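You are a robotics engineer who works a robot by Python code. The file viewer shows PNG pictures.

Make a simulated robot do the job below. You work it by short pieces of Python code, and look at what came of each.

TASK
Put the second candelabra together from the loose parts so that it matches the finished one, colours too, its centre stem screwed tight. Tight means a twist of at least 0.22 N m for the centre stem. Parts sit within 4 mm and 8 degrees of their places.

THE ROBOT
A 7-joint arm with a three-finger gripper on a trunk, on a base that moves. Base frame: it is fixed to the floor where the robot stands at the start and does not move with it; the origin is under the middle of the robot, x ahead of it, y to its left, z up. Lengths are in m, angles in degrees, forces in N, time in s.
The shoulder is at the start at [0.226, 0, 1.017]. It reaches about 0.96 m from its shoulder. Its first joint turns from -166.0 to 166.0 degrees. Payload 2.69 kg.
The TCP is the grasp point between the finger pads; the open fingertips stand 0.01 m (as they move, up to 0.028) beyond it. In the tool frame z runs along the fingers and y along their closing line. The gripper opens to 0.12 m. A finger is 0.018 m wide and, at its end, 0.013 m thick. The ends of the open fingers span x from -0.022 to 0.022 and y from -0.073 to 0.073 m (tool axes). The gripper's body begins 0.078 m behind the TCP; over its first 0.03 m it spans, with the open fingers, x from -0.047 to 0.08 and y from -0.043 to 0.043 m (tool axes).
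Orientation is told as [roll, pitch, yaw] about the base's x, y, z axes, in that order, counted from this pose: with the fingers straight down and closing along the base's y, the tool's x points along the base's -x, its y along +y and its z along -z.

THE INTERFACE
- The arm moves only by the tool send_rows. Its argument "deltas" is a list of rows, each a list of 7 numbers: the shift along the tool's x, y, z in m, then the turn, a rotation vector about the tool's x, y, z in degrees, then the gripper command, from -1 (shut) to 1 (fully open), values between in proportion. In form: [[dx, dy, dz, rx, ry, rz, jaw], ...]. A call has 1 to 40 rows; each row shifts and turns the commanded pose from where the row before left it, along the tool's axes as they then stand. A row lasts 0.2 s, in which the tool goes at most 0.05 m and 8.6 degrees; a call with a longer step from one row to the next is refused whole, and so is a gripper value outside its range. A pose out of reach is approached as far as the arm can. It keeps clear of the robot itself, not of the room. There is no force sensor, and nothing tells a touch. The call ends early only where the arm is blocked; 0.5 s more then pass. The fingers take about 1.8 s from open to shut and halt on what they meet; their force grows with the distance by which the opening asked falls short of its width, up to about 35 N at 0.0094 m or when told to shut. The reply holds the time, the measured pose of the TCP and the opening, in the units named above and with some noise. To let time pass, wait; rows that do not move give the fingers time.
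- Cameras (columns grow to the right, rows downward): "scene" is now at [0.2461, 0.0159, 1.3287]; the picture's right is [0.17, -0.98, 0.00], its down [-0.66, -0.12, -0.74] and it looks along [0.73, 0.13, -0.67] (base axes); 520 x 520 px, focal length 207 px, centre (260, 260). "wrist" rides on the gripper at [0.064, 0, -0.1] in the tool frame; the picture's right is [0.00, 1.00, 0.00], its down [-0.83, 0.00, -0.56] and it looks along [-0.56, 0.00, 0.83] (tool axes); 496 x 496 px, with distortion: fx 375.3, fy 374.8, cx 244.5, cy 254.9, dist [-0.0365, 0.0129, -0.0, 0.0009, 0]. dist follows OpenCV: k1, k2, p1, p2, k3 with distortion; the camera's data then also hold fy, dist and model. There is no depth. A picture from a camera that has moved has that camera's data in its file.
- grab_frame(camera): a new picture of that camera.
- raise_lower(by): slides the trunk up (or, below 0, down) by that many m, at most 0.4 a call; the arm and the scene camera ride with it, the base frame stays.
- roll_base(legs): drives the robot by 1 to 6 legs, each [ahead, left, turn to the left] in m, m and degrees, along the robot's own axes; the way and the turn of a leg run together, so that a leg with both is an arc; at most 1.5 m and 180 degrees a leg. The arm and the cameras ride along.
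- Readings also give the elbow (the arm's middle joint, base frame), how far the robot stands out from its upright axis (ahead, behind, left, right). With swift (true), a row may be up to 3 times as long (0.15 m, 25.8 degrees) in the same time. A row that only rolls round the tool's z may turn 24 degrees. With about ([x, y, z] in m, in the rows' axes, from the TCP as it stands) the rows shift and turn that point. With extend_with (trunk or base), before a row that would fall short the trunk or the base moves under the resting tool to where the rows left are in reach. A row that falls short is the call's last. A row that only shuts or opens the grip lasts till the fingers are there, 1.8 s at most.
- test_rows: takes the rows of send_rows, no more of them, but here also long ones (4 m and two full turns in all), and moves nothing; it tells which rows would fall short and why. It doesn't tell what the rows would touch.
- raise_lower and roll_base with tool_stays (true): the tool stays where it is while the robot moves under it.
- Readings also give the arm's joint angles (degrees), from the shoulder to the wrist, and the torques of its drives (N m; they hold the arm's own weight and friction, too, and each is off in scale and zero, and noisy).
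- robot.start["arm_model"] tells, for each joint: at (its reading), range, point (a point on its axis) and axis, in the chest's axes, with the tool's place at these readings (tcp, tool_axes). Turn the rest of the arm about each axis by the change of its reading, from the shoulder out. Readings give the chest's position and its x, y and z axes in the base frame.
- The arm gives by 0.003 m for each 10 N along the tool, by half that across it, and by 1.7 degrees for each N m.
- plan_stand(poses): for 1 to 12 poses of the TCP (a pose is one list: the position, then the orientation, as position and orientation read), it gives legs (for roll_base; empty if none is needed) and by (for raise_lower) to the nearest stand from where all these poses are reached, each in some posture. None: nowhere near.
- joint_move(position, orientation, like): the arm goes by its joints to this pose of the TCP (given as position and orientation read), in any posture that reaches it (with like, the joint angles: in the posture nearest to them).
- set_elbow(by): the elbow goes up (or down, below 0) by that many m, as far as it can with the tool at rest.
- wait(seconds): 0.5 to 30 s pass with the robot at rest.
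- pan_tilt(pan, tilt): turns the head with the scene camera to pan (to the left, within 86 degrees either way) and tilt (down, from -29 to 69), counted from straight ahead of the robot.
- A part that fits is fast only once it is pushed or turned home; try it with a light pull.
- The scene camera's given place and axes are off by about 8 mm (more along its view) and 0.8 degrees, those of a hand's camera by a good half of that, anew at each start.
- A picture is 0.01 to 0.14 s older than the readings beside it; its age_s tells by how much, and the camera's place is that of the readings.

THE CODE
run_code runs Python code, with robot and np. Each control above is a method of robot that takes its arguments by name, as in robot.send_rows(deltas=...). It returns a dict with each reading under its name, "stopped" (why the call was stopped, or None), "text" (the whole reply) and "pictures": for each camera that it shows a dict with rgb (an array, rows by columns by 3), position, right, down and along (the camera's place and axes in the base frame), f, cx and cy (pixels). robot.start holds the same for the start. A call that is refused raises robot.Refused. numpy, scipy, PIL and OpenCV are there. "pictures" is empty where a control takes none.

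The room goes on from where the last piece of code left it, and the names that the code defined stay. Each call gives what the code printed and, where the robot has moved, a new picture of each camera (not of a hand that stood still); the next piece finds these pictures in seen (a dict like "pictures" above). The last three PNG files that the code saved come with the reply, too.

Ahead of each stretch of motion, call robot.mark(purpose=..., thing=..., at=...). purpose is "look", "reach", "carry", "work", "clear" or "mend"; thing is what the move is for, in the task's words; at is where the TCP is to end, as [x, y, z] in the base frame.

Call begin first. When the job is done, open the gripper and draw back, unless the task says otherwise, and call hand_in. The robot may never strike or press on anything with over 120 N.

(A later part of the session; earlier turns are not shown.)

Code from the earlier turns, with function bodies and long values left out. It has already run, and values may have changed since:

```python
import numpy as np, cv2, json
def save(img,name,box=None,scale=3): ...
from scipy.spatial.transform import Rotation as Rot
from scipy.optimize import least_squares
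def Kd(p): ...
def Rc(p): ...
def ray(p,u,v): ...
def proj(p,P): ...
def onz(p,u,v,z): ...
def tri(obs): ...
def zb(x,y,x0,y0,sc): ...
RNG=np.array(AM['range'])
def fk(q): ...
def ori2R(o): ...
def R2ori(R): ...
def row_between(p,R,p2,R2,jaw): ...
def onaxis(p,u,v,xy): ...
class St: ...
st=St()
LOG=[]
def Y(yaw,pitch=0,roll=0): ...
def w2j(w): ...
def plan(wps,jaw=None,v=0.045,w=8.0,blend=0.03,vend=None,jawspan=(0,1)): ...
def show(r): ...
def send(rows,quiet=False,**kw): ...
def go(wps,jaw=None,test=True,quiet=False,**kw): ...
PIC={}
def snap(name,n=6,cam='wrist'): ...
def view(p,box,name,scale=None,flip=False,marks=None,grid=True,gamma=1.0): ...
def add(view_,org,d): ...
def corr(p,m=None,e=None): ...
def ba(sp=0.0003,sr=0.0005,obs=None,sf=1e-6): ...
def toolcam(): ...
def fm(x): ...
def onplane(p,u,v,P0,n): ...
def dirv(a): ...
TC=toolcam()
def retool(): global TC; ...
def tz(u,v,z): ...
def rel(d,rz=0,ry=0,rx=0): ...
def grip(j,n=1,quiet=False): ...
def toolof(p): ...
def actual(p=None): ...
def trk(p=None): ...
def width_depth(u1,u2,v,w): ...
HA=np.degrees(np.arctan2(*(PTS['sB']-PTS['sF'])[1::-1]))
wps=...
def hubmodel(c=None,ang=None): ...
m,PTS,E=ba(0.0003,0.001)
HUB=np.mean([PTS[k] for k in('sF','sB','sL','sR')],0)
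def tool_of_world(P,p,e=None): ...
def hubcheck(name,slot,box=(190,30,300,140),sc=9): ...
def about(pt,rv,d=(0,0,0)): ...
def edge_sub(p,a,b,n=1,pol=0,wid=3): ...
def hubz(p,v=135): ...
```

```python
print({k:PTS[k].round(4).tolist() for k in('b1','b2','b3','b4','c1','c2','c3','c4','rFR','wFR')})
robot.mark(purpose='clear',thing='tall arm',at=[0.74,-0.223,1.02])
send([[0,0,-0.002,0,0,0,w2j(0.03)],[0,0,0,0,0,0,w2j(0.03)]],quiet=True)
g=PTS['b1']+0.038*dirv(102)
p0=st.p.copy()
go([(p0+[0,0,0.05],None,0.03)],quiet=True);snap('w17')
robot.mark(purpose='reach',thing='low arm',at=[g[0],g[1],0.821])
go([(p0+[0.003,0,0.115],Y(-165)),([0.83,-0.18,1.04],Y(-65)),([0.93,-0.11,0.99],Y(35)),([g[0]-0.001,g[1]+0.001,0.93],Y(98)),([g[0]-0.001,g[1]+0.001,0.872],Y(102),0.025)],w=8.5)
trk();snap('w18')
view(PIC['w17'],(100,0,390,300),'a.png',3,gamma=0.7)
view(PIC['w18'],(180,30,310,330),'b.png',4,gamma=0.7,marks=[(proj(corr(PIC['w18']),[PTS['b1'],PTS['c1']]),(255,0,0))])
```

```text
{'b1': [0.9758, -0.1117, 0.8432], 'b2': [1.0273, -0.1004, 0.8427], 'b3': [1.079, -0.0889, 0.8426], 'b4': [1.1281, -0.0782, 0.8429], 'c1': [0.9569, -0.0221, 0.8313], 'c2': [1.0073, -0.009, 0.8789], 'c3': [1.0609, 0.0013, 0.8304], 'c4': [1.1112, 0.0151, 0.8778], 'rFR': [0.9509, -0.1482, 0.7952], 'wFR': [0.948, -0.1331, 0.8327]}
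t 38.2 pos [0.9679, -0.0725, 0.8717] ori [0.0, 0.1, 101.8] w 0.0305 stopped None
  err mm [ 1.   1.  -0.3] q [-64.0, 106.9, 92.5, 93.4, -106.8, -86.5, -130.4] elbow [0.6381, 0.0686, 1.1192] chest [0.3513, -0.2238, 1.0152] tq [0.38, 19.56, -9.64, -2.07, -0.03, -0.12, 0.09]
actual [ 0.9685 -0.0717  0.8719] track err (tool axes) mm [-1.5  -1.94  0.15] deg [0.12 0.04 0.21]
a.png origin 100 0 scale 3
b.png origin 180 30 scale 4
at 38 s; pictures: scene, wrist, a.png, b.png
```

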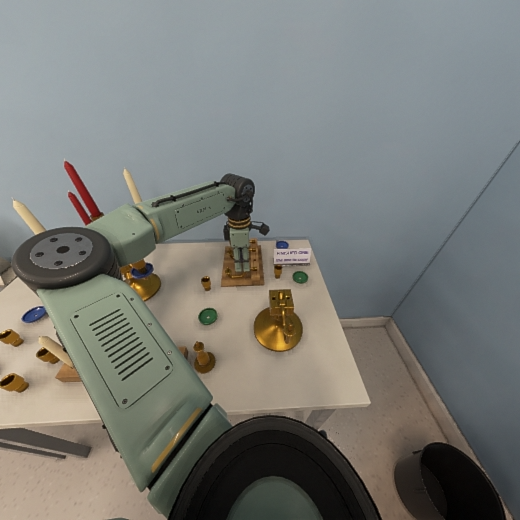

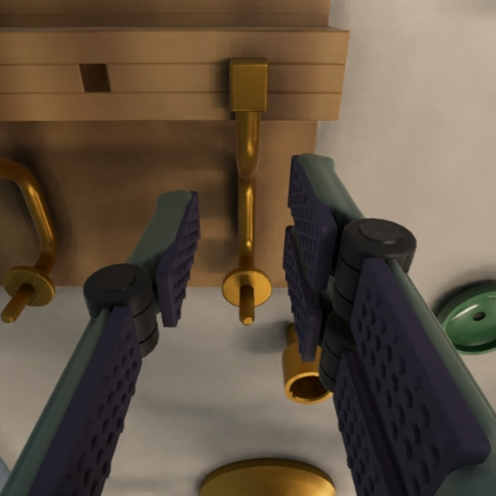

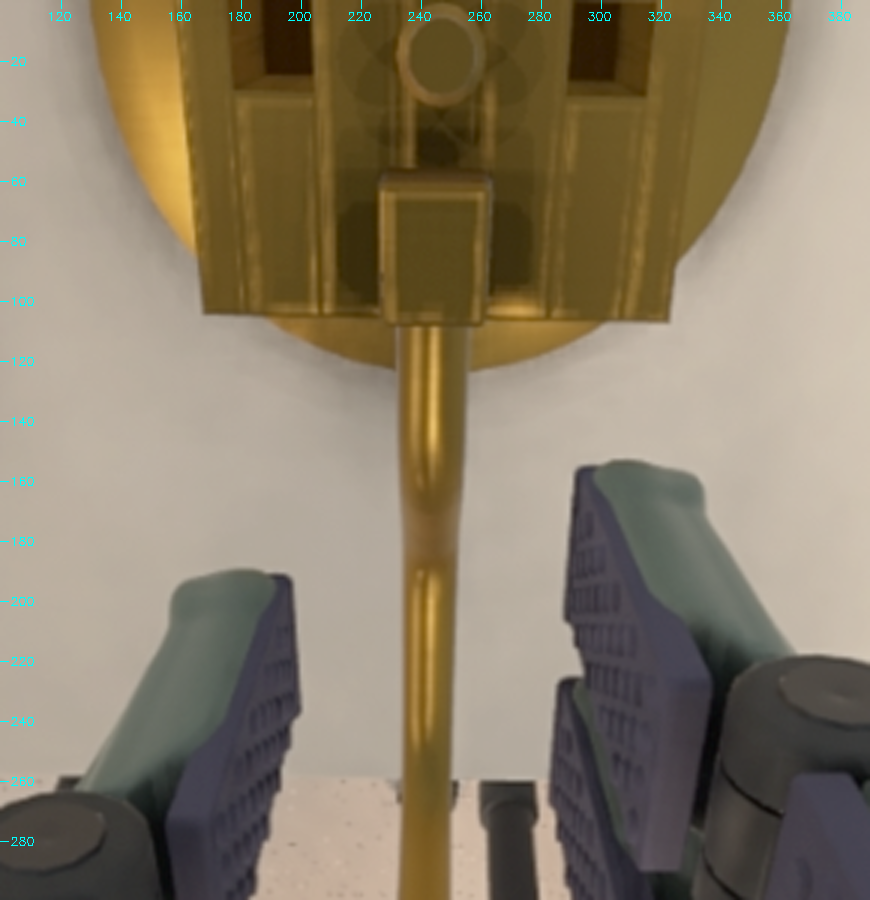

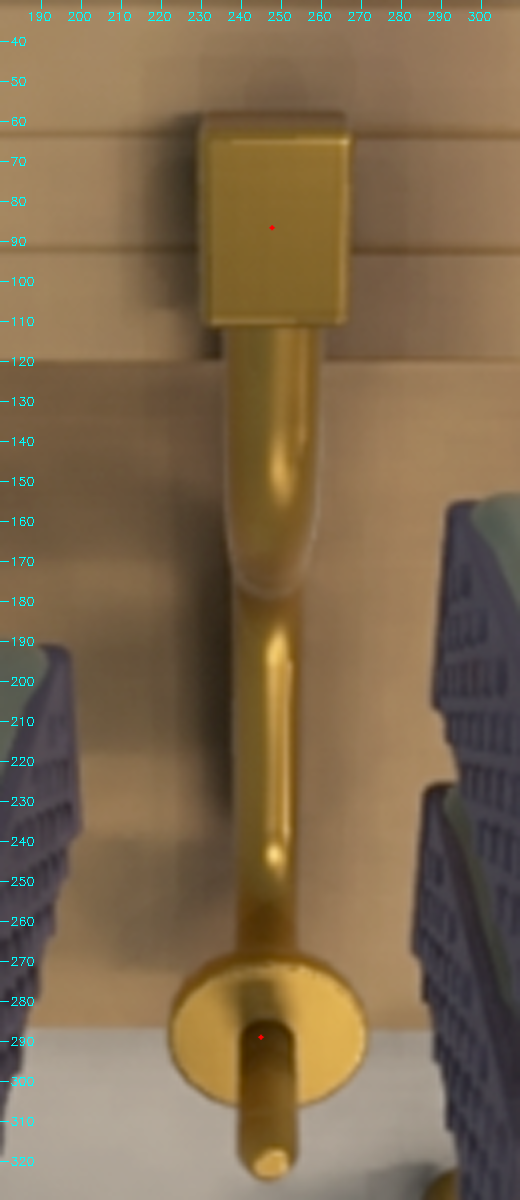

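```python
b=tz(248.4,86.9,0.029);c=tz(246.6,288.6,0.041);print(b,c,width_depth(229.6,267.6,64,0.012),width_depth(221.8,271.6,288,0.024))
y0=b[1]+(c[1]-b[1])*0.038/(b[0]-c[0]);yaw=np.degrees(np.arctan2(b[1]-c[1],b[0]-c[0]));print(y0,yaw)
dx=b[0]-0.0375
a=rel([dx,y0,0.015],yaw);e=rel([dx,y0,0.029+0.0225],yaw)
go([a,(e[0],e[1],0.012)],jaw=w2j(0.024));snap('w19');trk(PIC['w19'])
view(PIC['w19'],(140,60,350,400),'a.png',3,gamma=0.7,marks=[(proj(TC,[[0.0375,0,-0.0225],[-0.055,0,-0.0105],[0,0,0.0],[0,0,0.01]]),(255,0,0))])
```

```text
[0.0405 0.0014 0.029 ] [-0.0512  0.0023  0.041 ] [0.0467 0.0013 0.0322] [-0.0519  0.0023  0.0424]
0.0017300431188569366 -0.5591899015321654
t 39.6 pos [0.9661, -0.0759, 0.819] ori [0.0, 0.1, 102.4] w 0.0243 stopped None
  err mm [ 0.3  0.9 -1.5] q [-63.7, 102.8, 96.5, 95.6, -102.3, -82.4, -132.8] elbow [0.6412, 0.0756, 1.0951] chest [0.3525, -0.2235, 1.0191] tq [-0.03, 19.19, -10.11, -1.19, 0.02, 0.0, 0.05]
actual [ 0.967  -0.0746  0.8205] track err (tool axes) mm [-1.88 -1.59  0.03] deg [0.01 0.02 0.12]
a.png origin 140 60 scale 3
at 40 s; pictures: scene, wrist, a.png
```

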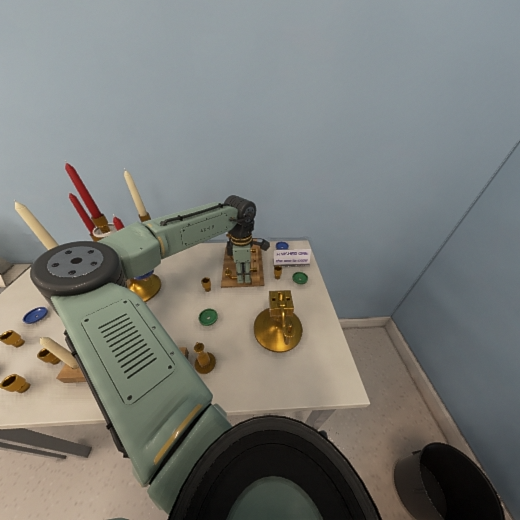

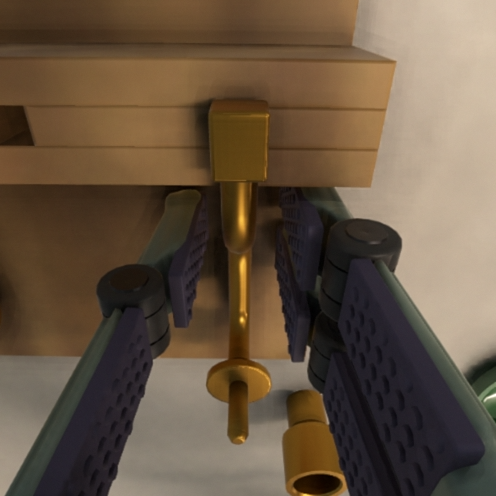

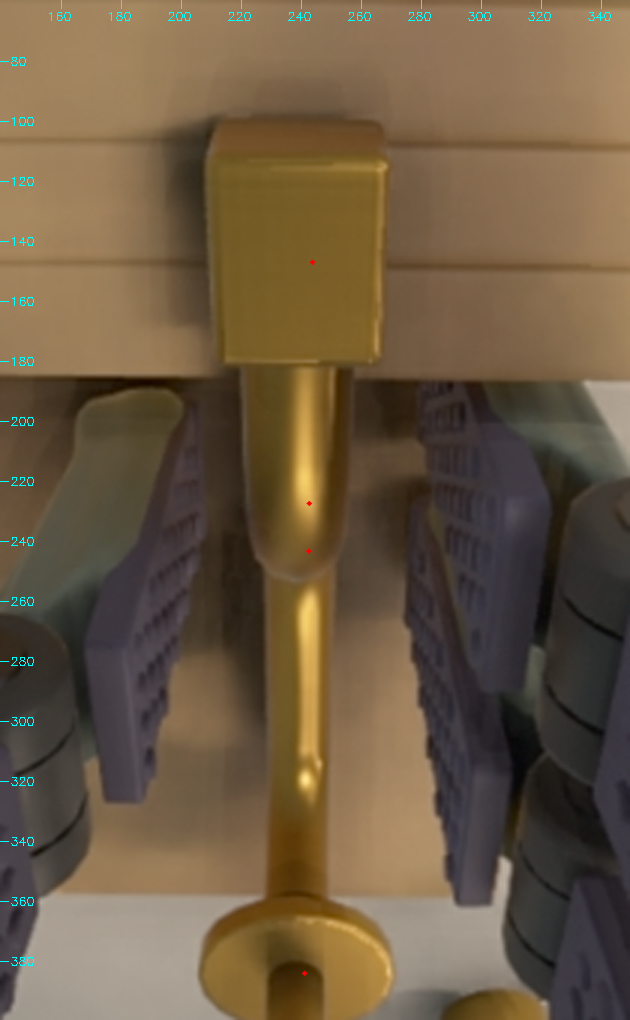

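```python
send([[0,-0.0009,0,0,0,0,w2j(0.014)],[0,0,0,0,0,0,-1]]);snap('w20');trk(PIC['w20'])
robot.mark(purpose='carry',thing='low arm',at=[0.786,-0.153,0.91])
go([(st.p+[0,0,0.04],None,0.014)]);snap('w21');trk(PIC['w21'])
view(PIC['w20'],(190,60,300,190),'a.png',7,gamma=0.7)
view(PIC['w21'],(190,60,300,190),'b.png',7,gamma=0.7)
```

```text
t 40.8 pos [0.9679, -0.0754, 0.8214] ori [0.0, 0.1, 102.5] w 0.0084 stopped None
  err mm [1.2 1.2 0.9] q [-63.5, 102.8, 96.5, 95.3, -102.3, -82.4, -132.7] elbow [0.6412, 0.0756, 1.0951] chest [0.3526, -0.2235, 1.019] tq [0.75, 19.51, -9.76, -1.19, -0.04, -0.12, 0.02]
actual [ 0.967  -0.0742  0.8199] track err (tool axes) mm [-2.25 -0.81  0.61] deg [0.06 0.1  0.04]
t 42.0 pos [0.9676, -0.075, 0.8593] ori [0.0, 0.1, 102.4] w 0.0084 stopped None
  err mm [ 0.9  1.6 -1.2] q [-63.9, 105.0, 93.0, 94.5, -104.8, -85.9, -132.1] elbow [0.6375, 0.0755, 1.1104] chest [0.3525, -0.2235, 1.019] tq [0.24, 19.47, -9.63, -1.89, -0.01, -0.11, 0.05]
actual [ 0.9675 -0.0763  0.8583] track err (tool axes) mm [-0.09 -0.83  2.15] deg [-0.09  0.14  0.16]
a.png origin 190 60 scale 7
b.png origin 190 60 scale 7
at 42 s; pictures: scene, wrist, a.png, b.png
```

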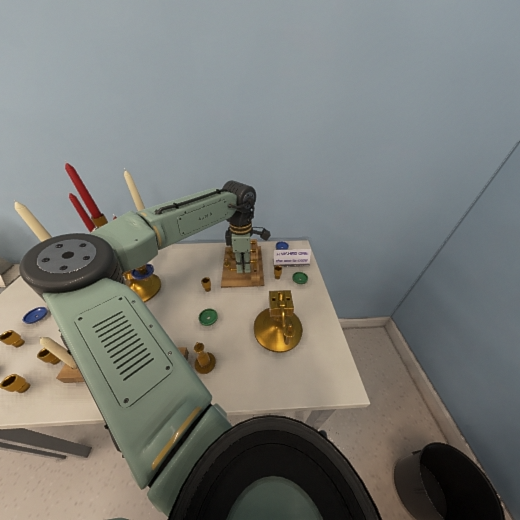

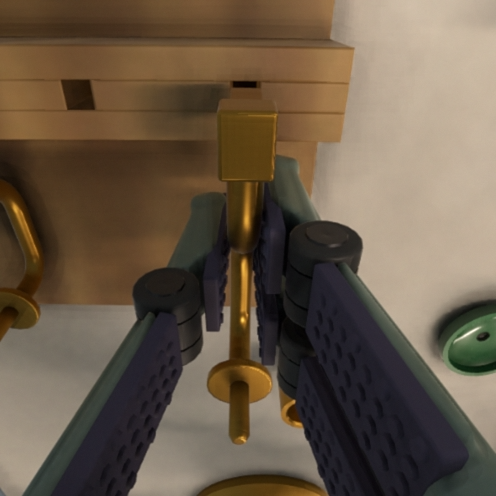

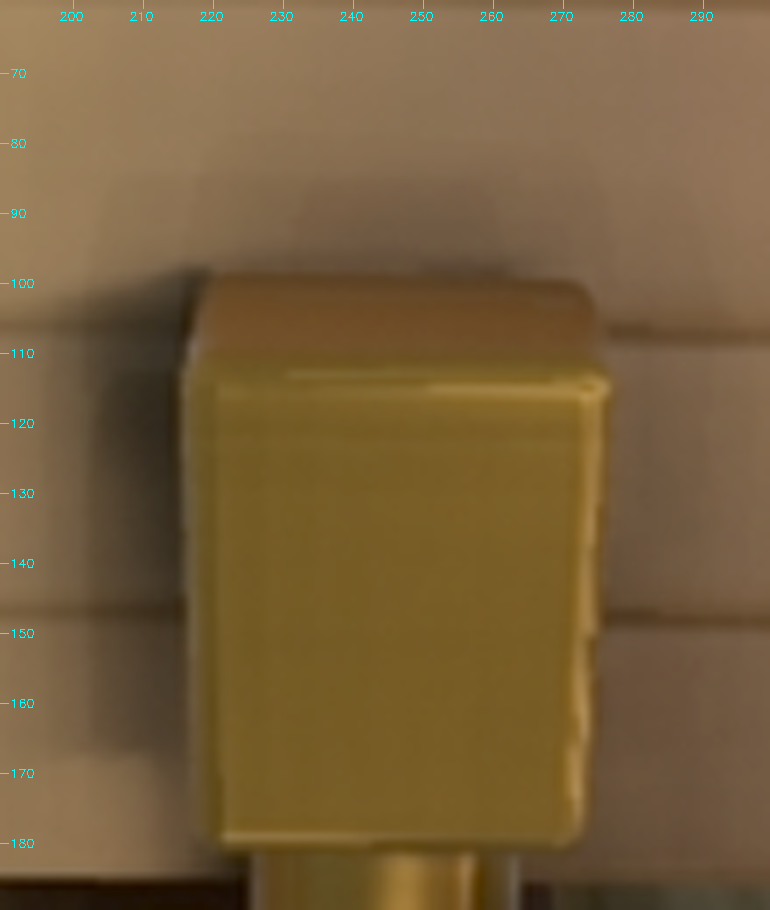

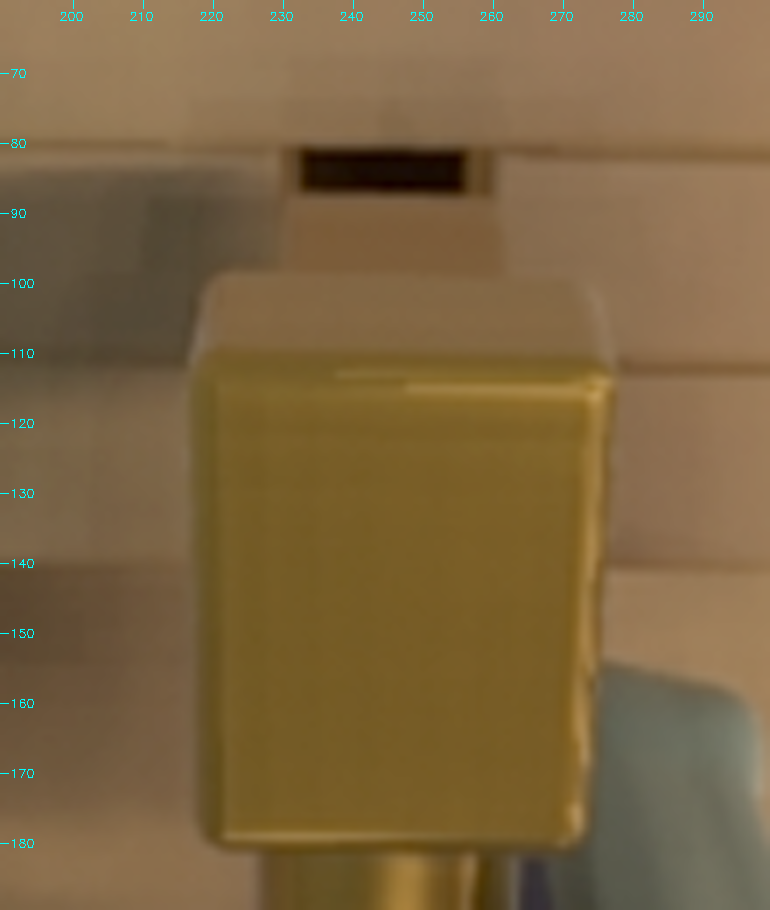

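```python
b1=width_depth(217.2,277.3,112,0.012);b2=width_depth(219.2,274.2,180.3,0.012);print(b1,b2)
zb_=(b1[2]+b2[2])/2;ten=tz(245.6,87.3,zb_+0.0315);print('tenon inner edge',ten,'first arm',tz(245.4,76.6,-0.0146+0.0315))
z7=tool_of_world(PTS['wFR'],PIC['w20'])[2];print('rack slot at grasp',z7,tz(245,106.8,z7),tz(245,147.6,z7))
c=tz(239.3,382.5,-0.0105);print('yaw',np.degrees(np.arctan2((b1[1]+b2[1])/2-c[1],(b1[0]+b2[0])/2-c[0])))
def pose_for(P,Rw,pt,Rin=np.eye(3)):
    """tool pose that puts tool point pt at P, with the part's frame (Rin in tool) at Rw"""
    R=Rw@Rin.T;return np.array(P)-R@np.array(pt),R
def rv(*a): return Rot.from_rotvec(a,degrees=True).as_matrix()
```

```text
[ 0.0442  0.0006 -0.0212] [ 0.03    0.0007 -0.022 ]
tenon inner edge [0.0436 0.0004 0.0099] first arm [0.0452 0.0003 0.0169]
rack slot at grasp -0.012724380686848266 [ 0.0433  0.0002 -0.0127] [ 0.0342  0.0003 -0.0127]
yaw 0.8412653395176937
at 42 s; pictures: none, as the robot has not moved
```

```python
from scipy.ndimage import map_coordinates,gaussian_filter1d
def edgefit(q,model,x0,rad=(8,4,2.5),mask=None,prior=None,thr=2.0,verbose=False,img=None):
    """model(x)->(points Nx3, tangents Nx3); fits to the strongest colour edges across the outline"""
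    im=(q['rgb'] if img is None else img).astype(float);x=np.array(x0,float);H,W=im.shape[:2]
    for r in rad:
        P,T=model(x);uv=proj(q,P);t=proj(q,P+1e-4*T)-uv;t/=np.linalg.norm(t,axis=1)[:,None]+1e-12;n=np.c_[-t[:,1],t[:,0]]
        ss=np.arange(-r-2,r+2.01,0.25);X=uv[:,None]+ss[None,:,None]*n[:,None]
        pr=sum(np.stack([map_coordinates(im[...,c],[X[...,1]+k*t[:,1,None],X[...,0]+k*t[:,0,None]],order=1,mode='nearest') for c in range(im.shape[2])],-1) for k in(-1,0,1))/3
        g=np.linalg.norm(gaussian_filter1d(pr,2.5,axis=1,order=1,mode='nearest'),axis=2)*4
        g[:,np.abs(ss)>r]=0;i=g.argmax(1);gm=g.max(1)
        ok=(gm>thr)&(np.abs(ss[i])<r-0.2)&(uv[:,0]>3)&(uv[:,0]<W-4)&(uv[:,1]>3)&(uv[:,1]<H-4)
        if mask is not None: ok&=mask(uv)
        j=np.arange(len(i));a,b,c=g[j,np.clip(i-1,0,None)],gm,g[j,np.clip(i+1,None,len(ss)-1)]
        off=ss[i]+0.25*np.clip(0.5*(a-c)/(a-2*b+c-1e-9),-.5,.5);tg=uv+off[:,None]*n;w=np.sqrt(np.clip(gm/8,0.1,1))
        def f(y):
            e=(((proj(q,model(y)[0])-tg)*n).sum(1)*w)[ok]
            return e if prior is None else np.r_[e,prior(y)]
        so=least_squares(f,x,x_scale=1e-3,loss='cauchy',f_scale=0.5);x=so.x
    res=so.fun[:ok.sum()]
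    return x,dict(n=int(ok.sum()),inl=int((np.abs(res)<0.7).sum()),med=float(np.median(np.abs(res))),pts=tg[ok],uv=proj(q,model(x)[0]))
def seg(a,b,n): 
    t=np.linspace(0,1,n)[:,None];return a+(b-a)*t,np.tile((b-a)/np.linalg.norm(b-a),(n,1))
def cat(L): return np.vstack([l[0] for l in L]),np.vstack([l[1] for l in L])
def hubfit(p,th,hw=0.0278):
    q=corr(p)
    def model(x):
        c=x[:3];u=dirv(th+x[3]*1e3);v=dirv(th+90+x[3]*1e3)
        return cat([seg(c+hw*u+0.009*v,c+hw*u+0.026*v,14),seg(c+hw*u-0.009*v,c+hw*u-0.026*v,14),seg(c+0.026*u+hw*v,c+0.008*u+hw*v,14),seg(c+0.026*u-hw*v,c+0.008*u-hw*v,14)])
    x,inf=edgefit(q,model,[*HUB,0],rad=(9,4,2.5))
    sl=x[:3]+0.018*dirv(th+x[3]*1e3);t=tool_of_world(sl,p)
    print('hub',x[:3],'yaw dev %.2f'%(x[3]*1e3),inf['n'],inf['inl'],'slot in tool',t)
    view(p,(120,20,370,190),'a.png',4,gamma=0.7,marks=[(inf['uv'],(0,255,0))]);return t
for k in('w10','w11','w12','w16'): hubfit(PIC[k],HA-180)
TEN=np.array([0.0395,0.0004,0.010]);RIN=rv(0,1.2,0)@rv(0,0,0.8)
th=HA+90;sl=HUB+0.018*dirv(th)
tp,tR=pose_for(sl+[0,0,0.006],Y(th),TEN,RIN)
go([(st.p+[-0.005,-0.002,0.09],None),(tp+[0.012,0.004,0.045],tR),(tp-[0.0012,0.001,-0.001],tR,0.02)],blend=0.04)
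snap('w22');trk(PIC['w22']);t=hubfit(PIC['w22'],th)
```

```text
hub [ 0.7983 -0.2105  0.9241] yaw dev 0.32 53 49 slot in tool [ 0.0403 -0.0004  0.021 ]
a.png origin 120 20 scale 4
hub [ 0.7981 -0.2105  0.9246] yaw dev 0.31 55 53 slot in tool [0.0413 0.0001 0.0156]
a.png origin 120 20 scale 4
hub [ 0.7968 -0.2105  0.9239] yaw dev 0.20 55 54 slot in tool [0.0414 0.0001 0.0084]
a.png origin 120 20 scale 4
hub [ 0.7983 -0.211   0.9227] yaw dev 0.30 55 53 slot in tool [ 0.0409  0.0004 -0.0082]
a.png origin 120 20 scale 4
t 44.2 pos [0.7856, -0.1534, 0.9394] ori [-0.1, -1.1, 102.4] w 0.0084 stopped None
  err mm [ 0.2  2.1 -2.3] q [-82.0, 111.8, 71.9, 128.7, -117.4, -90.6, -152.5] elbow [0.5315, 0.0997, 1.1585] chest [0.3523, -0.2245, 1.0173] tq [0.84, 12.81, -8.42, -3.59, -0.05, -0.24, 0.06]
actual [ 0.7868 -0.1544  0.9399] track err (tool axes) mm [-0.84 -1.57  1.83] deg [ 0.22  0.05 -0.04]
hub [ 0.7984 -0.2122  0.925 ] yaw dev 0.11 50 41 slot in tool [0.0413 0.0008 0.0141]
a.png origin 120 20 scale 4
at 44 s; pictures: scene, wrist, a.png
```

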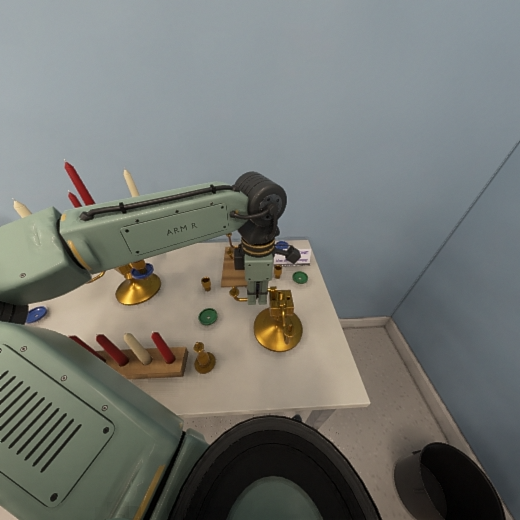

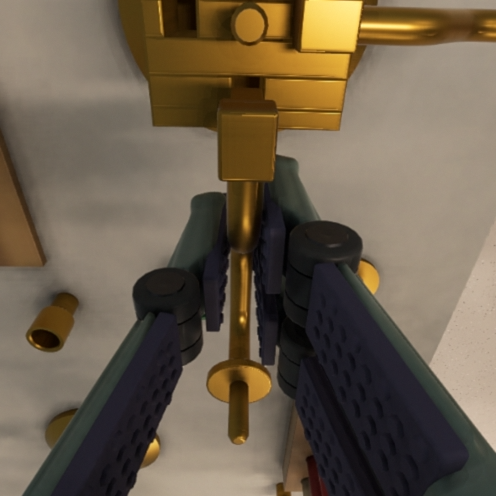

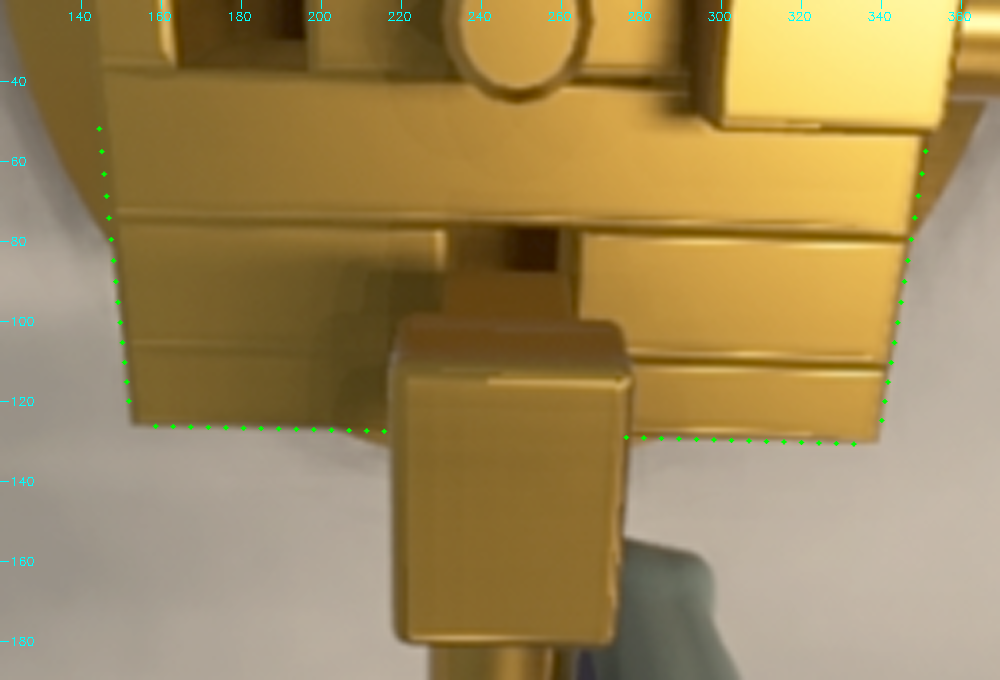

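```python
def down(d,extra=(0,0,0),v=0.004):
    return go([(st.p+st.R@np.array(extra,float)+[0,0,-d],None)],v=v)
def arm_insert(tag,th,t,seat,tol=0.00045):
    for k in range(4):
        e=t-TEN;gap=e[2]
        if k>0 and max(abs(e[0]),abs(e[1]))<tol: break
        dz=max(0,gap-0.0015)
        go([rel([e[0],e[1],dz])],v=0.004,quiet=True);p=snap(tag+'_%d'%k);t=hubfit(p,th)
    else: print('not aligned');return t
    e=t-TEN
    down(e[2]+0.005,[e[0]*.7,e[1]*.7,0],v=0.003);p=snap(tag+'_in');trk(p);t=hubfit(p,th);return t
t=arm_insert('a1',th,t,-0.015)
```

```text
hub [ 0.7984 -0.2099  0.9247] yaw dev 0.20 52 47 slot in tool [0.0391 0.0007 0.0118]
a.png origin 120 20 scale 4
t 45.6 pos [0.7856, -0.1553, 0.9306] ori [-0.2, -1.0, 102.4] w 0.0084 stopped None
  err mm [ 0.4  1.8 -1.6] q [-81.8, 111.3, 72.9, 129.5, -116.4, -89.8, -153.1] elbow [0.5333, 0.0994, 1.1554] chest [0.3523, -0.2245, 1.0173] tq [0.7, 12.75, -8.35, -3.46, 0.08, 0.04, -0.03]
actual [ 0.7857 -0.1555  0.9315] track err (tool axes) mm [-1.45 -0.86  0.78] deg [ 0.14  0.08 -0.19]
hub [ 0.7977 -0.2122  0.9249] yaw dev 0.27 54 49 slot in tool [0.0401 0.0003 0.0057]
a.png origin 120 20 scale 4
at 46 s; pictures: scene, wrist, a.png
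```

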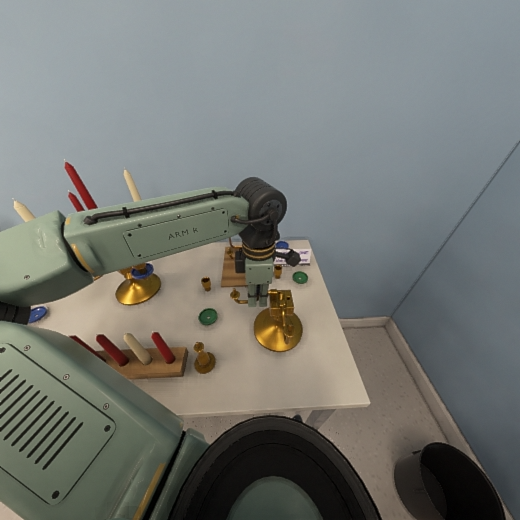

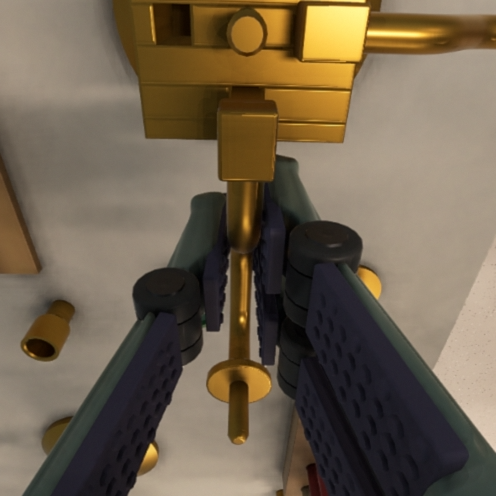

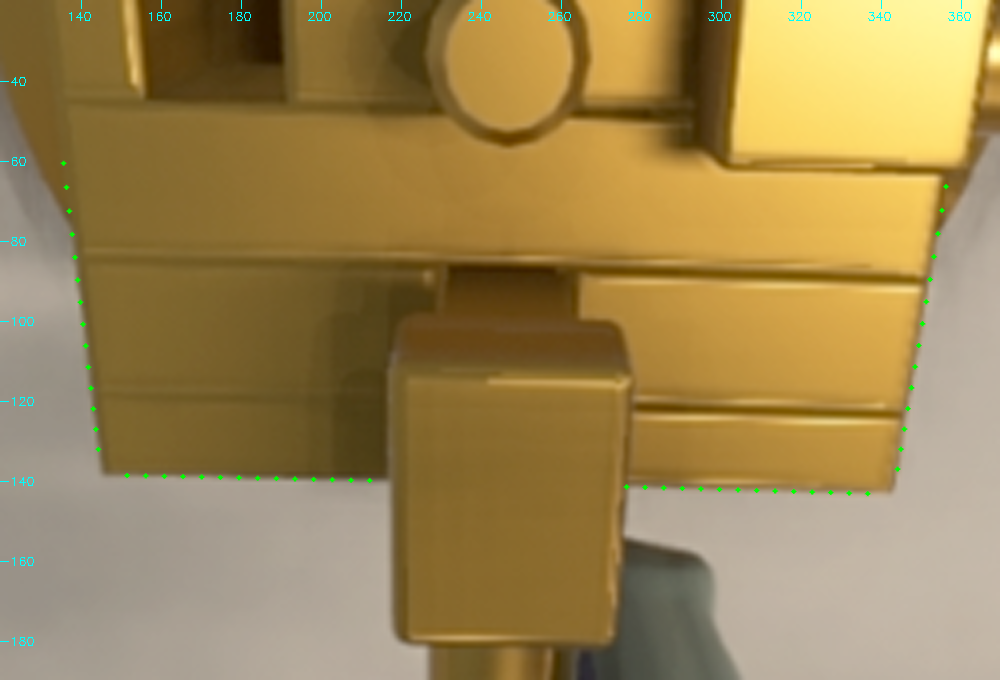

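```python
down(t[2]+0.015+0.0018,[0.0002,0,0],v=0.005);p=snap('a1_s');trk(p);t=hubfit(p,th)
```

```text
t 47.1 pos [0.7851, -0.1557, 0.9097] ori [-0.2, -1.0, 102.4] w 0.0084 stopped None
  err mm [-0.1  1.6  0. ] q [-81.3, 110.0, 75.7, 131.0, -113.6, -88.0, -154.0] elbow [0.5344, 0.1014, 1.1491] chest [0.3521, -0.2244, 1.0174] tq [0.45, 11.75, -7.35, -2.35, -0.05, 0.05, 0.06]
actual [ 0.7864 -0.1547  0.9102] track err (tool axes) mm [-2.23 -1.65 -0.47] deg [ 0.19  0.15 -0.15]
hub [ 0.7982 -0.2108  0.9248] yaw dev 0.30 56 53 slot in tool [ 0.039   0.0002 -0.0153]
a.png origin 120 20 scale 4
at 47 s; pictures: scene, wrist, a.png
```

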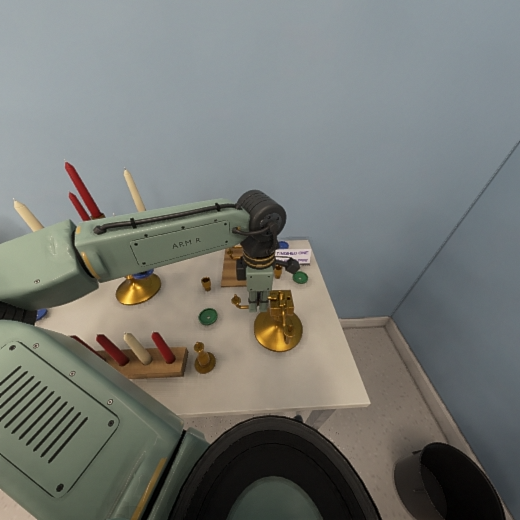

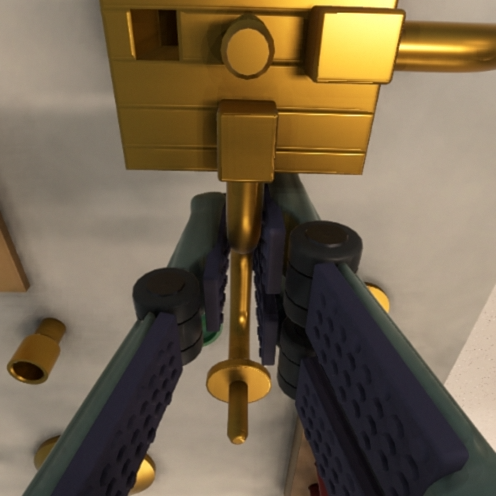

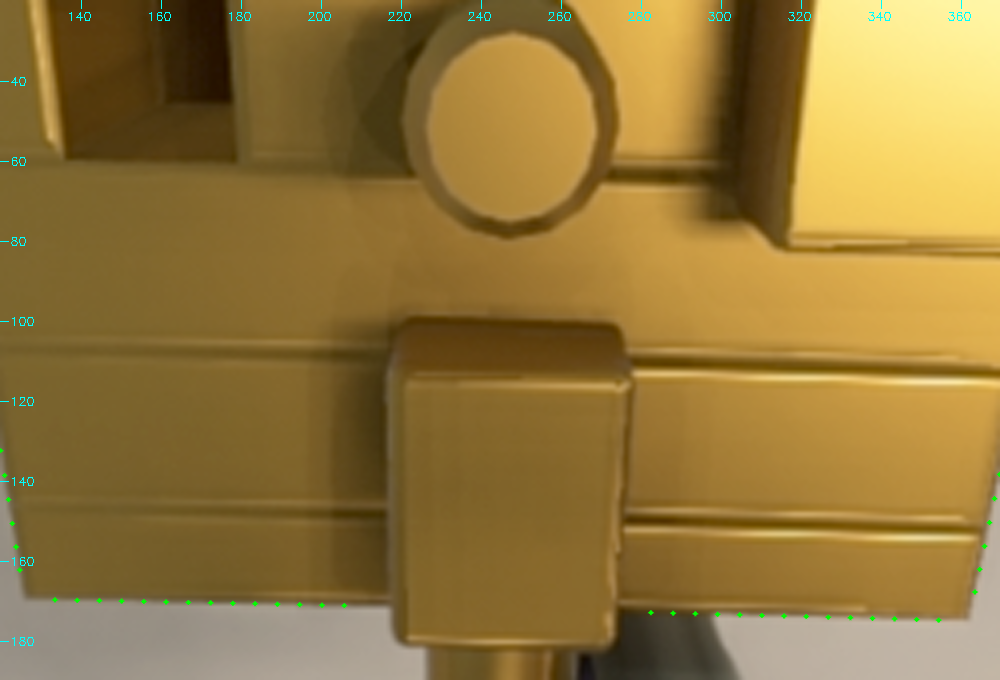

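```python
S0c=PIC['s0'];S2c=PIC['s2']
print('FL green pan',tri([(S0c,*zb(212,722,165,135,8)),(S2c,67,266)]),'centre tip',tri([(S0c,204.7,141.5),(S2c,66,161)]),'ivory FL tip',tri([(S0c,177,168),(S2c,14,200)]))
print(PTS['blueM'])
M1=np.array([0.863,0.272]);d1=PTS['blueM'][:2]-M1;print(np.linalg.norm(d1));d2=np.array([d1[1],-d1[0]])
OBST={'M_FR':(M1+d1,0.79,1.09,0.025),'M_BL':(M1-d1,0.79,1.09,0.025),'M_FL':(M1+d2,0.79,1.14,0.025),'M_BR':(M1-d2,0.79,1.14,0.025),'M_C':(M1,0.79,1.19,0.025),
 'front':((HUB-0.113*dirv(HA))[:2],0.79,0.992,0.012),'left':((HUB+0.113*dirv(HA+90))[:2],0.79,0.945,0.012),'stud':(HUB[:2],0.79,0.95,0.02),'stem':(np.array([0.67,-0.04]),0.79,0.90,0.015)}
for i in range(5): OBST['cand%d'%i]=(np.array([0.655,0.04])+i*0.052*dirv(102.7)[:2],0.79,0.945,0.012)
def chest(): return np.array(st.last['chest position'])
def links(q,ch=None):
    ch=chest() if ch is None else ch
    p,R,pts=fk(q);pts=[x+ch for x in pts];sh,j3,el,j5,wr=pts[1],pts[2],pts[3],pts[4],pts[5]
    ua=sh+(j3-sh)/0.108*0.33;p=p+ch
    return [('upper',sh,ua,0.06),('elbow',el,el,0.085),('fore',j5,wr,0.055),('wrist',wr,wr,0.075),('hand',wr,p-R[:,2]*0.15,0.06)]
def clearance(q,ch=None):
    out=[]
    for nm,a,b,r in links(q,ch):
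        X=a+(b-a)*np.linspace(0,1,15)[:,None]
        for k,(xy,z0,z1,ro) in OBST.items():
            h=np.maximum(np.linalg.norm(X[:,:2]-xy,axis=1)-ro,0);v=np.maximum(X[:,2]-z1,0)
            out.append((float(np.hypot(h,v).min()-r),nm,k))
    return sorted(out)
def ikstep(q,p,R,ch):
    q=np.array(q,float)
    for it in range(8):
        f,fR,_=fk(q);e=np.r_[p-ch-f,0.3*Rot.from_matrix(R@fR.T).as_rotvec()]
        if np.abs(e).max()<2e-4: break
        J=np.zeros((6,7))
        for i in range(7):
            d=q.copy();d[i]+=0.01;f2,R2,_=fk(d);J[:,i]=np.r_[f2-f,0.3*Rot.from_matrix(R2@fR.T).as_rotvec()]/np.radians(0.01)
        q=np.clip(q+np.degrees(J.T@np.linalg.solve(J@J.T+1e-5*np.eye(6),e)),RNG[:,0],RNG[:,1])
    return q
def predict(rows,q=None,verbose=True):
    q=np.array(st.last['joint angles'] if q is None else q);p,R=st.p.copy(),st.R.copy();worst={};ch=chest()
    for k,d in enumerate(rows):
        p=p+R@np.array(d[:3]);R=R@Rot.from_rotvec(d[3:6],degrees=True).as_matrix();q=ikstep(q,p,R,ch)
        for c,nm,ob in clearance(q)[:3]:
            if c<worst.get((nm,ob),(1,))[0]: worst[(nm,ob)]=(round(c,3),k)
    if verbose: print('pred q',q.round(0),'elbow',(fk(q)[2][3]+ch).round(3),'min clear',sorted((v,k) for k,v in worst.items())[:4])
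    return q
for L in LOG[3:]: 
    c=clearance(L['joint angles'],np.array(L['chest position']))[0]
    if c[0]<0.06: print(L['t'],c)
g=PTS['b3']+0.0375*dirv(102);p0=st.p.copy()
wps=[(p0+[0,0,0.075],None),([0.93,-0.09,0.985],Y(102)),([g[0]-0.0015,g[1]+0.0005,0.95],None),([g[0]-0.0015,g[1]+0.0005,0.872],None,0.025)]
predict(plan(wps,blend=0.04))
```

```text
FL green pan (array([0.7528, 0.3228, 0.9791]), [array([0.1, 0.3]), array([-0.2, -0.3])]) centre tip (array([0.8639, 0.2824, 1.1894]), [array([-0.1, -0.5]), array([0.3, 0.6])]) ivory FL tip (array([0.7587, 0.3246, 1.148 ]), [array([-0., -0.]), array([0., 0.])])
Traceback (most recent call last):
  File "code44", line 4, in <module>
    print(PTS['blueM'])
          ~~~^^^^^^^^^
KeyError: 'blueM'
at 47 s; pictures: none, as the robot has not moved
```

```python
M1=np.array([0.863,0.275]);d1=np.array([0.821,0.170])-M1;print(np.linalg.norm(d1));d2=np.array([d1[1],-d1[0]]);print(M1+d2)
OBST={'M_FR':(M1+d1,0.79,1.10,0.02),'M_BL':(M1-d1,0.79,1.10,0.02),'M_FL':(M1+d2,0.79,1.15,0.02),'M_BR':(M1-d2,0.79,1.15,0.02),'M_C':(M1,0.79,1.19,0.02),
 'front':((HUB-0.113*dirv(HA))[:2],0.79,0.992,0.012),'left':((HUB+0.113*dirv(HA+90))[:2],0.79,0.945,0.012),'stud':(HUB[:2],0.79,0.95,0.02),'stem':(np.array([0.67,-0.04]),0.79,0.90,0.015)}
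for i in range(5): OBST['cand%d'%i]=(np.array([0.655,0.04])+i*0.052*dirv(102.7)[:2],0.79,0.945,0.012)
def chest(): return np.array(st.last['chest position'])
def links(q,ch=None):
    ch=chest() if ch is None else ch
    p,R,pts=fk(q);pts=[x+ch for x in pts];sh,j3,el,j5,wr=pts[1],pts[2],pts[3],pts[4],pts[5]
    ua=sh+(j3-sh)/0.108*0.33;p=p+ch
    return [('upper',sh,ua,0.06),('elbow',el,el,0.085),('fore',j5,wr,0.055),('wrist',wr,wr,0.075),('hand',wr,p-R[:,2]*0.15,0.06)]
def clearance(q,ch=None):
    out=[]
    for nm,a,b,r in links(q,ch):
        X=a+(b-a)*np.linspace(0,1,15)[:,None]
        for k,(xy,z0,z1,ro) in OBST.items():
            h=np.maximum(np.linalg.norm(X[:,:2]-xy,axis=1)-ro,0);v=np.maximum(X[:,2]-z1,0)
            out.append((float(np.hypot(h,v).min()-r),nm,k))
    return sorted(out)
def ikstep(q,p,R,ch):
    q=np.array(q,float)
    for it in range(8):
        f,fR,_=fk(q);e=np.r_[p-ch-f,0.3*Rot.from_matrix(R@fR.T).as_rotvec()]
        if np.abs(e).max()<2e-4: break
        J=np.zeros((6,7))
        for i in range(7):
            d=q.copy();d[i]+=0.01;f2,R2,_=fk(d);J[:,i]=np.r_[f2-f,0.3*Rot.from_matrix(R2@fR.T).as_rotvec()]/np.radians(0.01)
        q=np.clip(q+np.degrees(J.T@np.linalg.solve(J@J.T+1e-5*np.eye(6),e)),RNG[:,0],RNG[:,1])
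    return q
def predict(rows,q=None,verbose=True):
    q=np.array(st.last['joint angles'] if q is None else q);p,R=st.p.copy(),st.R.copy();worst={};ch=chest()
    for k,d in enumerate(rows):
        p=p+R@np.array(d[:3]);R=R@Rot.from_rotvec(d[3:6],degrees=True).as_matrix();q=ikstep(q,p,R,ch)
        for c,nm,ob in clearance(q)[:3]:
            if c<worst.get((nm,ob),(1,))[0]: worst[(nm,ob)]=(round(c,3),k)
    if verbose: print('pred q',q.round(0),'elbow',(fk(q)[2][3]+ch).round(3),'min clear',sorted((v,k) for k,v in worst.items())[:4])
    return q
for L in LOG[3:]: 
    c=clearance(L['joint angles'],np.array(L['chest position']))[0]
    if c[0]<0.06: print(L['t'],c)
g=PTS['b3']+0.0375*dirv(102);p0=st.p.copy()
wps=[(p0+[0,0,0.075],None),([0.93,-0.09,0.985],Y(102)),([g[0]-0.0015,g[1]+0.0005,0.95],None),([g[0]-0.0015,g[1]+0.0005,0.872],None,0.025)]
predict(plan(wps,blend=0.04))
```

```text
0.11308846094982461
[0.758 0.317]
11.6 (0.04457270596589495, 'elbow', 'cand0')
12.9 (0.044572758693335726, 'elbow', 'cand0')
14.2 (0.057659451357728805, 'elbow', 'cand0')
21.8 (0.059114923846391984, 'hand', 'front')
22.7 (0.05197821006442062, 'hand', 'front')
23.8 (0.04694148568838648, 'hand', 'front')
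25.1 (0.039789413996415834, 'hand', 'front')
26.2 (0.02803573219463469, 'hand', 'front')
27.4 (0.028635692118172157, 'hand', 'front')
28.5 (0.02695934544030351, 'hand', 'front')
28.9 (0.026329075458291232, 'hand', 'front')
29.6 (0.02598485335845714, 'hand', 'front')
47.1 (0.054960519790669404, 'hand', 'stud')
pred q [ -48.  101.   93.   64. -102.  -92. -118.] elbow [0.715 0.015 1.086] min clear [((0.066, 12), ('elbow', 'cand0')), ((0.074, 0), ('hand', 'stud')), ((0.076, 12), ('upper', 'cand0')), ((0.08, 12), ('fore', 'M_FR'))]
at 47 s; pictures: none, as the robot has not moved
```

```python
robot.mark(purpose='clear',thing='low arm',at=list(st.p+[0,0,0.075]))
send([[0,0,-0.0015,0,0,0,w2j(0.028)],[0,0,0,0,0,0,w2j(0.028)]],quiet=True)
robot.mark(purpose='reach',thing='second low arm',at=[g[0],g[1],0.821])
go(wps,blend=0.04);p=snap('w23');trk(p)
view(p,(180,30,310,330),'b.png',4,gamma=0.7,marks=[(proj(corr(p),[PTS['b3'],PTS['c3']]),(255,0,0))])
```

```text
t 50.7 pos [1.07, -0.0516, 0.8697] ori [-0.1, -0.2, 101.8] w 0.0276 stopped None
  err mm [ 0.3  0.1 -2.3] q [-48.2, 101.2, 92.9, 64.6, -101.1, -92.2, -118.2] elbow [0.7159, 0.0145, 1.0844] chest [0.3524, -0.2245, 1.0172] tq [-0.34, 23.68, -8.8, -0.75, 0.05, -0.01, -0.01]
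actual [ 1.0697 -0.0501  0.8685] track err (tool axes) mm [-1.62 -0.32  3.49] deg [ 0.16 -0.18  0.11]
b.png origin 180 30 scale 4
at 51 s; pictures: scene, wrist, b.png
```

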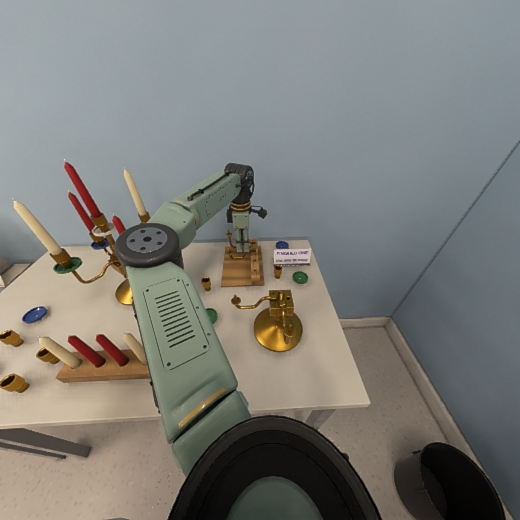

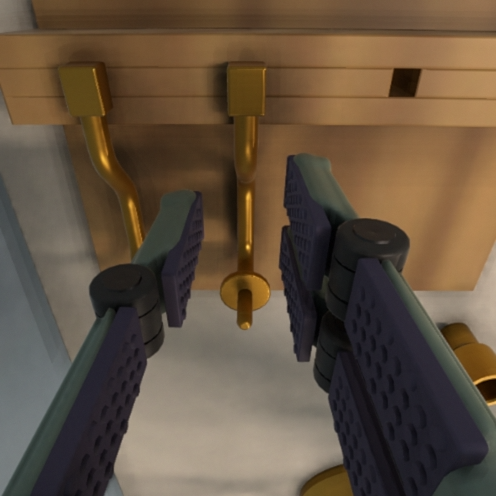

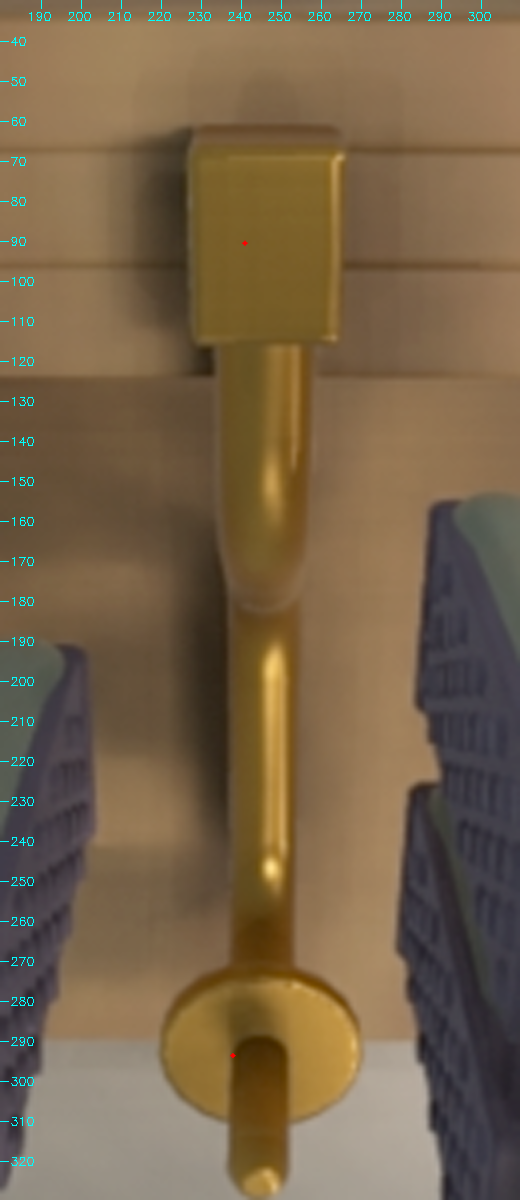

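```python
b=tz(246.1,90.9,0.026);c=tz(244.9,292.4,0.038);print(b,c)
y0=b[1]+(c[1]-b[1])*0.038/(b[0]-c[0])-0.0006;yaw=np.degrees(np.arctan2(b[1]-c[1],b[0]-c[0]));print(y0,yaw)
dx=b[0]-0.0375
a=rel([dx,y0,0.015],yaw);e=rel([dx,y0,0.026+0.0215],yaw)
go([a,(e[0],e[1],0.012)],jaw=w2j(0.022));p=snap('w24');trk(p)
def blockfit(p,v0,v1):
    """side edges of the arm's end block at rows v0 and v1"""
    o=[]
    for v in(v0,v1):
        l=edge_sub(p,(198,v),(228,v));r=edge_sub(p,(258,v),(288,v));o.append((l[0],r[0],v))
    return o
print(blockfit(p,120,170))
view(p,(140,60,350,400),'a.png',3,gamma=0.7,marks=[(proj(TC,[[0.0375,0,-0.0215],[-0.055,0,-0.0095],[0,0,0.0],[0,0,0.01]]),(255,0,0))])
```

```text
[0.0398 0.0006 0.026 ] [-0.0511  0.0014  0.038 ]
0.0003668295143619047 -0.5092977011981529
t 52.0 pos [1.0702, -0.0538, 0.8244] ori [-0.2, -0.2, 102.3] w 0.0219 stopped None
  err mm [ 0.4  0.3 -0.1] q [-48.3, 97.8, 95.3, 66.0, -99.1, -88.4, -119.5] elbow [0.7144, 0.0175, 1.0667] chest [0.3527, -0.2231, 1.018] tq [-0.16, 23.69, -8.65, -0.73, 0.09, 0.02, 0.03]
actual [ 1.0719 -0.0531  0.8241] track err (tool axes) mm [-0.55 -2.22  0.42] deg [ 0.19 -0.25  0.22]
[(np.float64(221.5), np.float64(278.7), 120), (np.float64(227.2), np.float64(276.5), 170)]
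a.png origin 140 60 scale 3
at 52 s; pictures: scene, wrist, a.png
```

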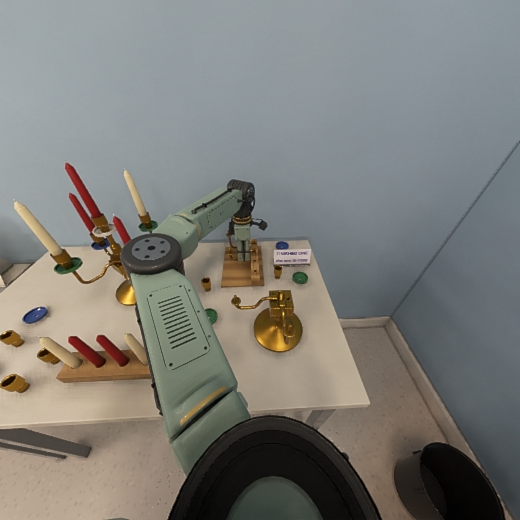

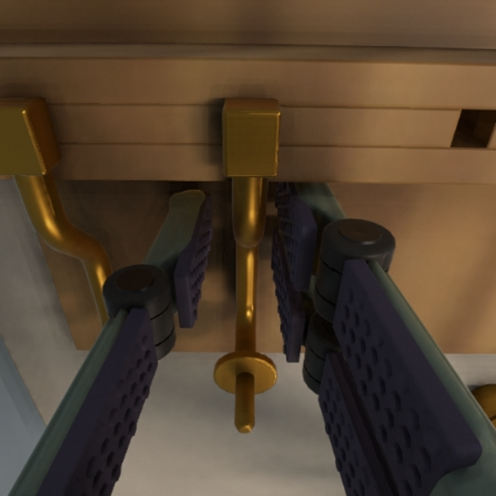

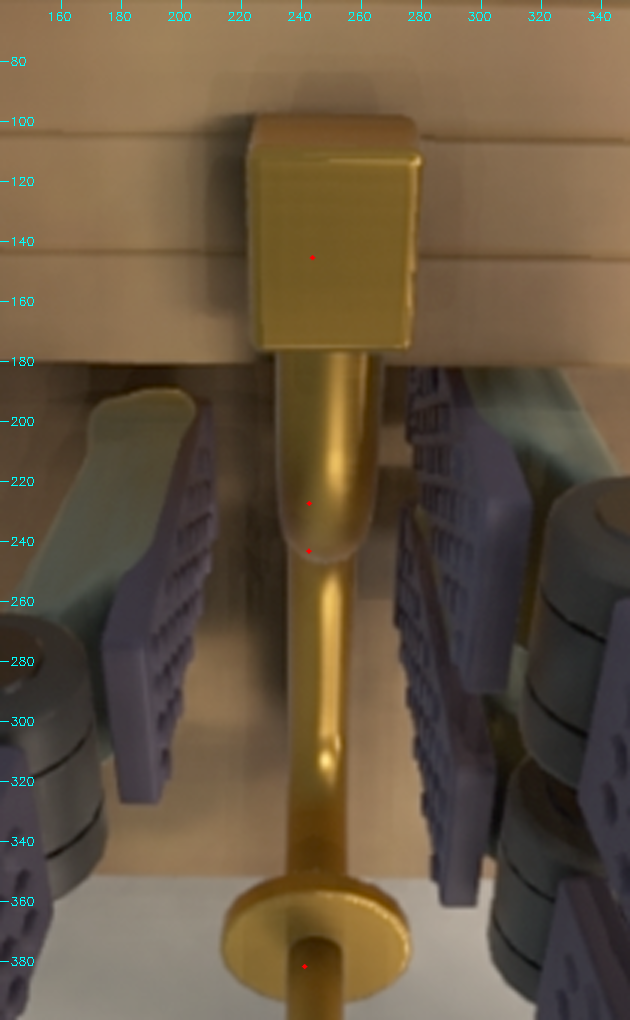

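```python
send([[0,0.0013,0.0022,0,0,0,w2j(0.014)],[0,0,0,0,0,0,-1]]);snap('w25');trk(PIC['w25'])
robot.mark(purpose='carry',thing='second low arm',at=[0.81,-0.268,0.91])
go([(st.p+[0,0,0.04],None,0.014)]);snap('w26');trk(PIC['w26'])
view(PIC['w26'],(190,60,300,190),'b.png',7,gamma=0.7)
```

```text
t 52.9 pos [1.0692, -0.0523, 0.8218] ori [-0.1, -0.1, 102.4] w 0.0087 stopped None
  err mm [ 0.7  2.1 -0.5] q [-48.7, 97.6, 95.3, 66.7, -98.9, -88.2, -119.9] elbow [0.7166, 0.0204, 1.0617] chest [0.3527, -0.2231, 1.018] tq [0.09, 23.22, -8.71, -0.76, -0.12, -0.41, 0.0]
actual [ 1.069  -0.0515  0.8216] track err (tool axes) mm [-2.66 -1.03  0.67] deg [ 0.17 -0.12  0.04]
t 54.2 pos [1.0688, -0.0523, 0.8616] ori [-0.1, -0.1, 102.4] w 0.0085 stopped None
  err mm [ 0.3  2.1 -0.7] q [-48.5, 100.0, 92.6, 65.4, -100.1, -91.8, -119.2] elbow [0.7153, 0.0175, 1.0807] chest [0.3527, -0.2231, 1.018] tq [0.57, 24.91, -9.07, -0.95, -0.03, -0.19, -0.03]
actual [ 1.0691 -0.0509  0.8606] track err (tool axes) mm [-3.26 -1.28  1.72] deg [ 0.09 -0.25  0.21]
b.png origin 190 60 scale 7
at 54 s; pictures: scene, wrist, b.png
```

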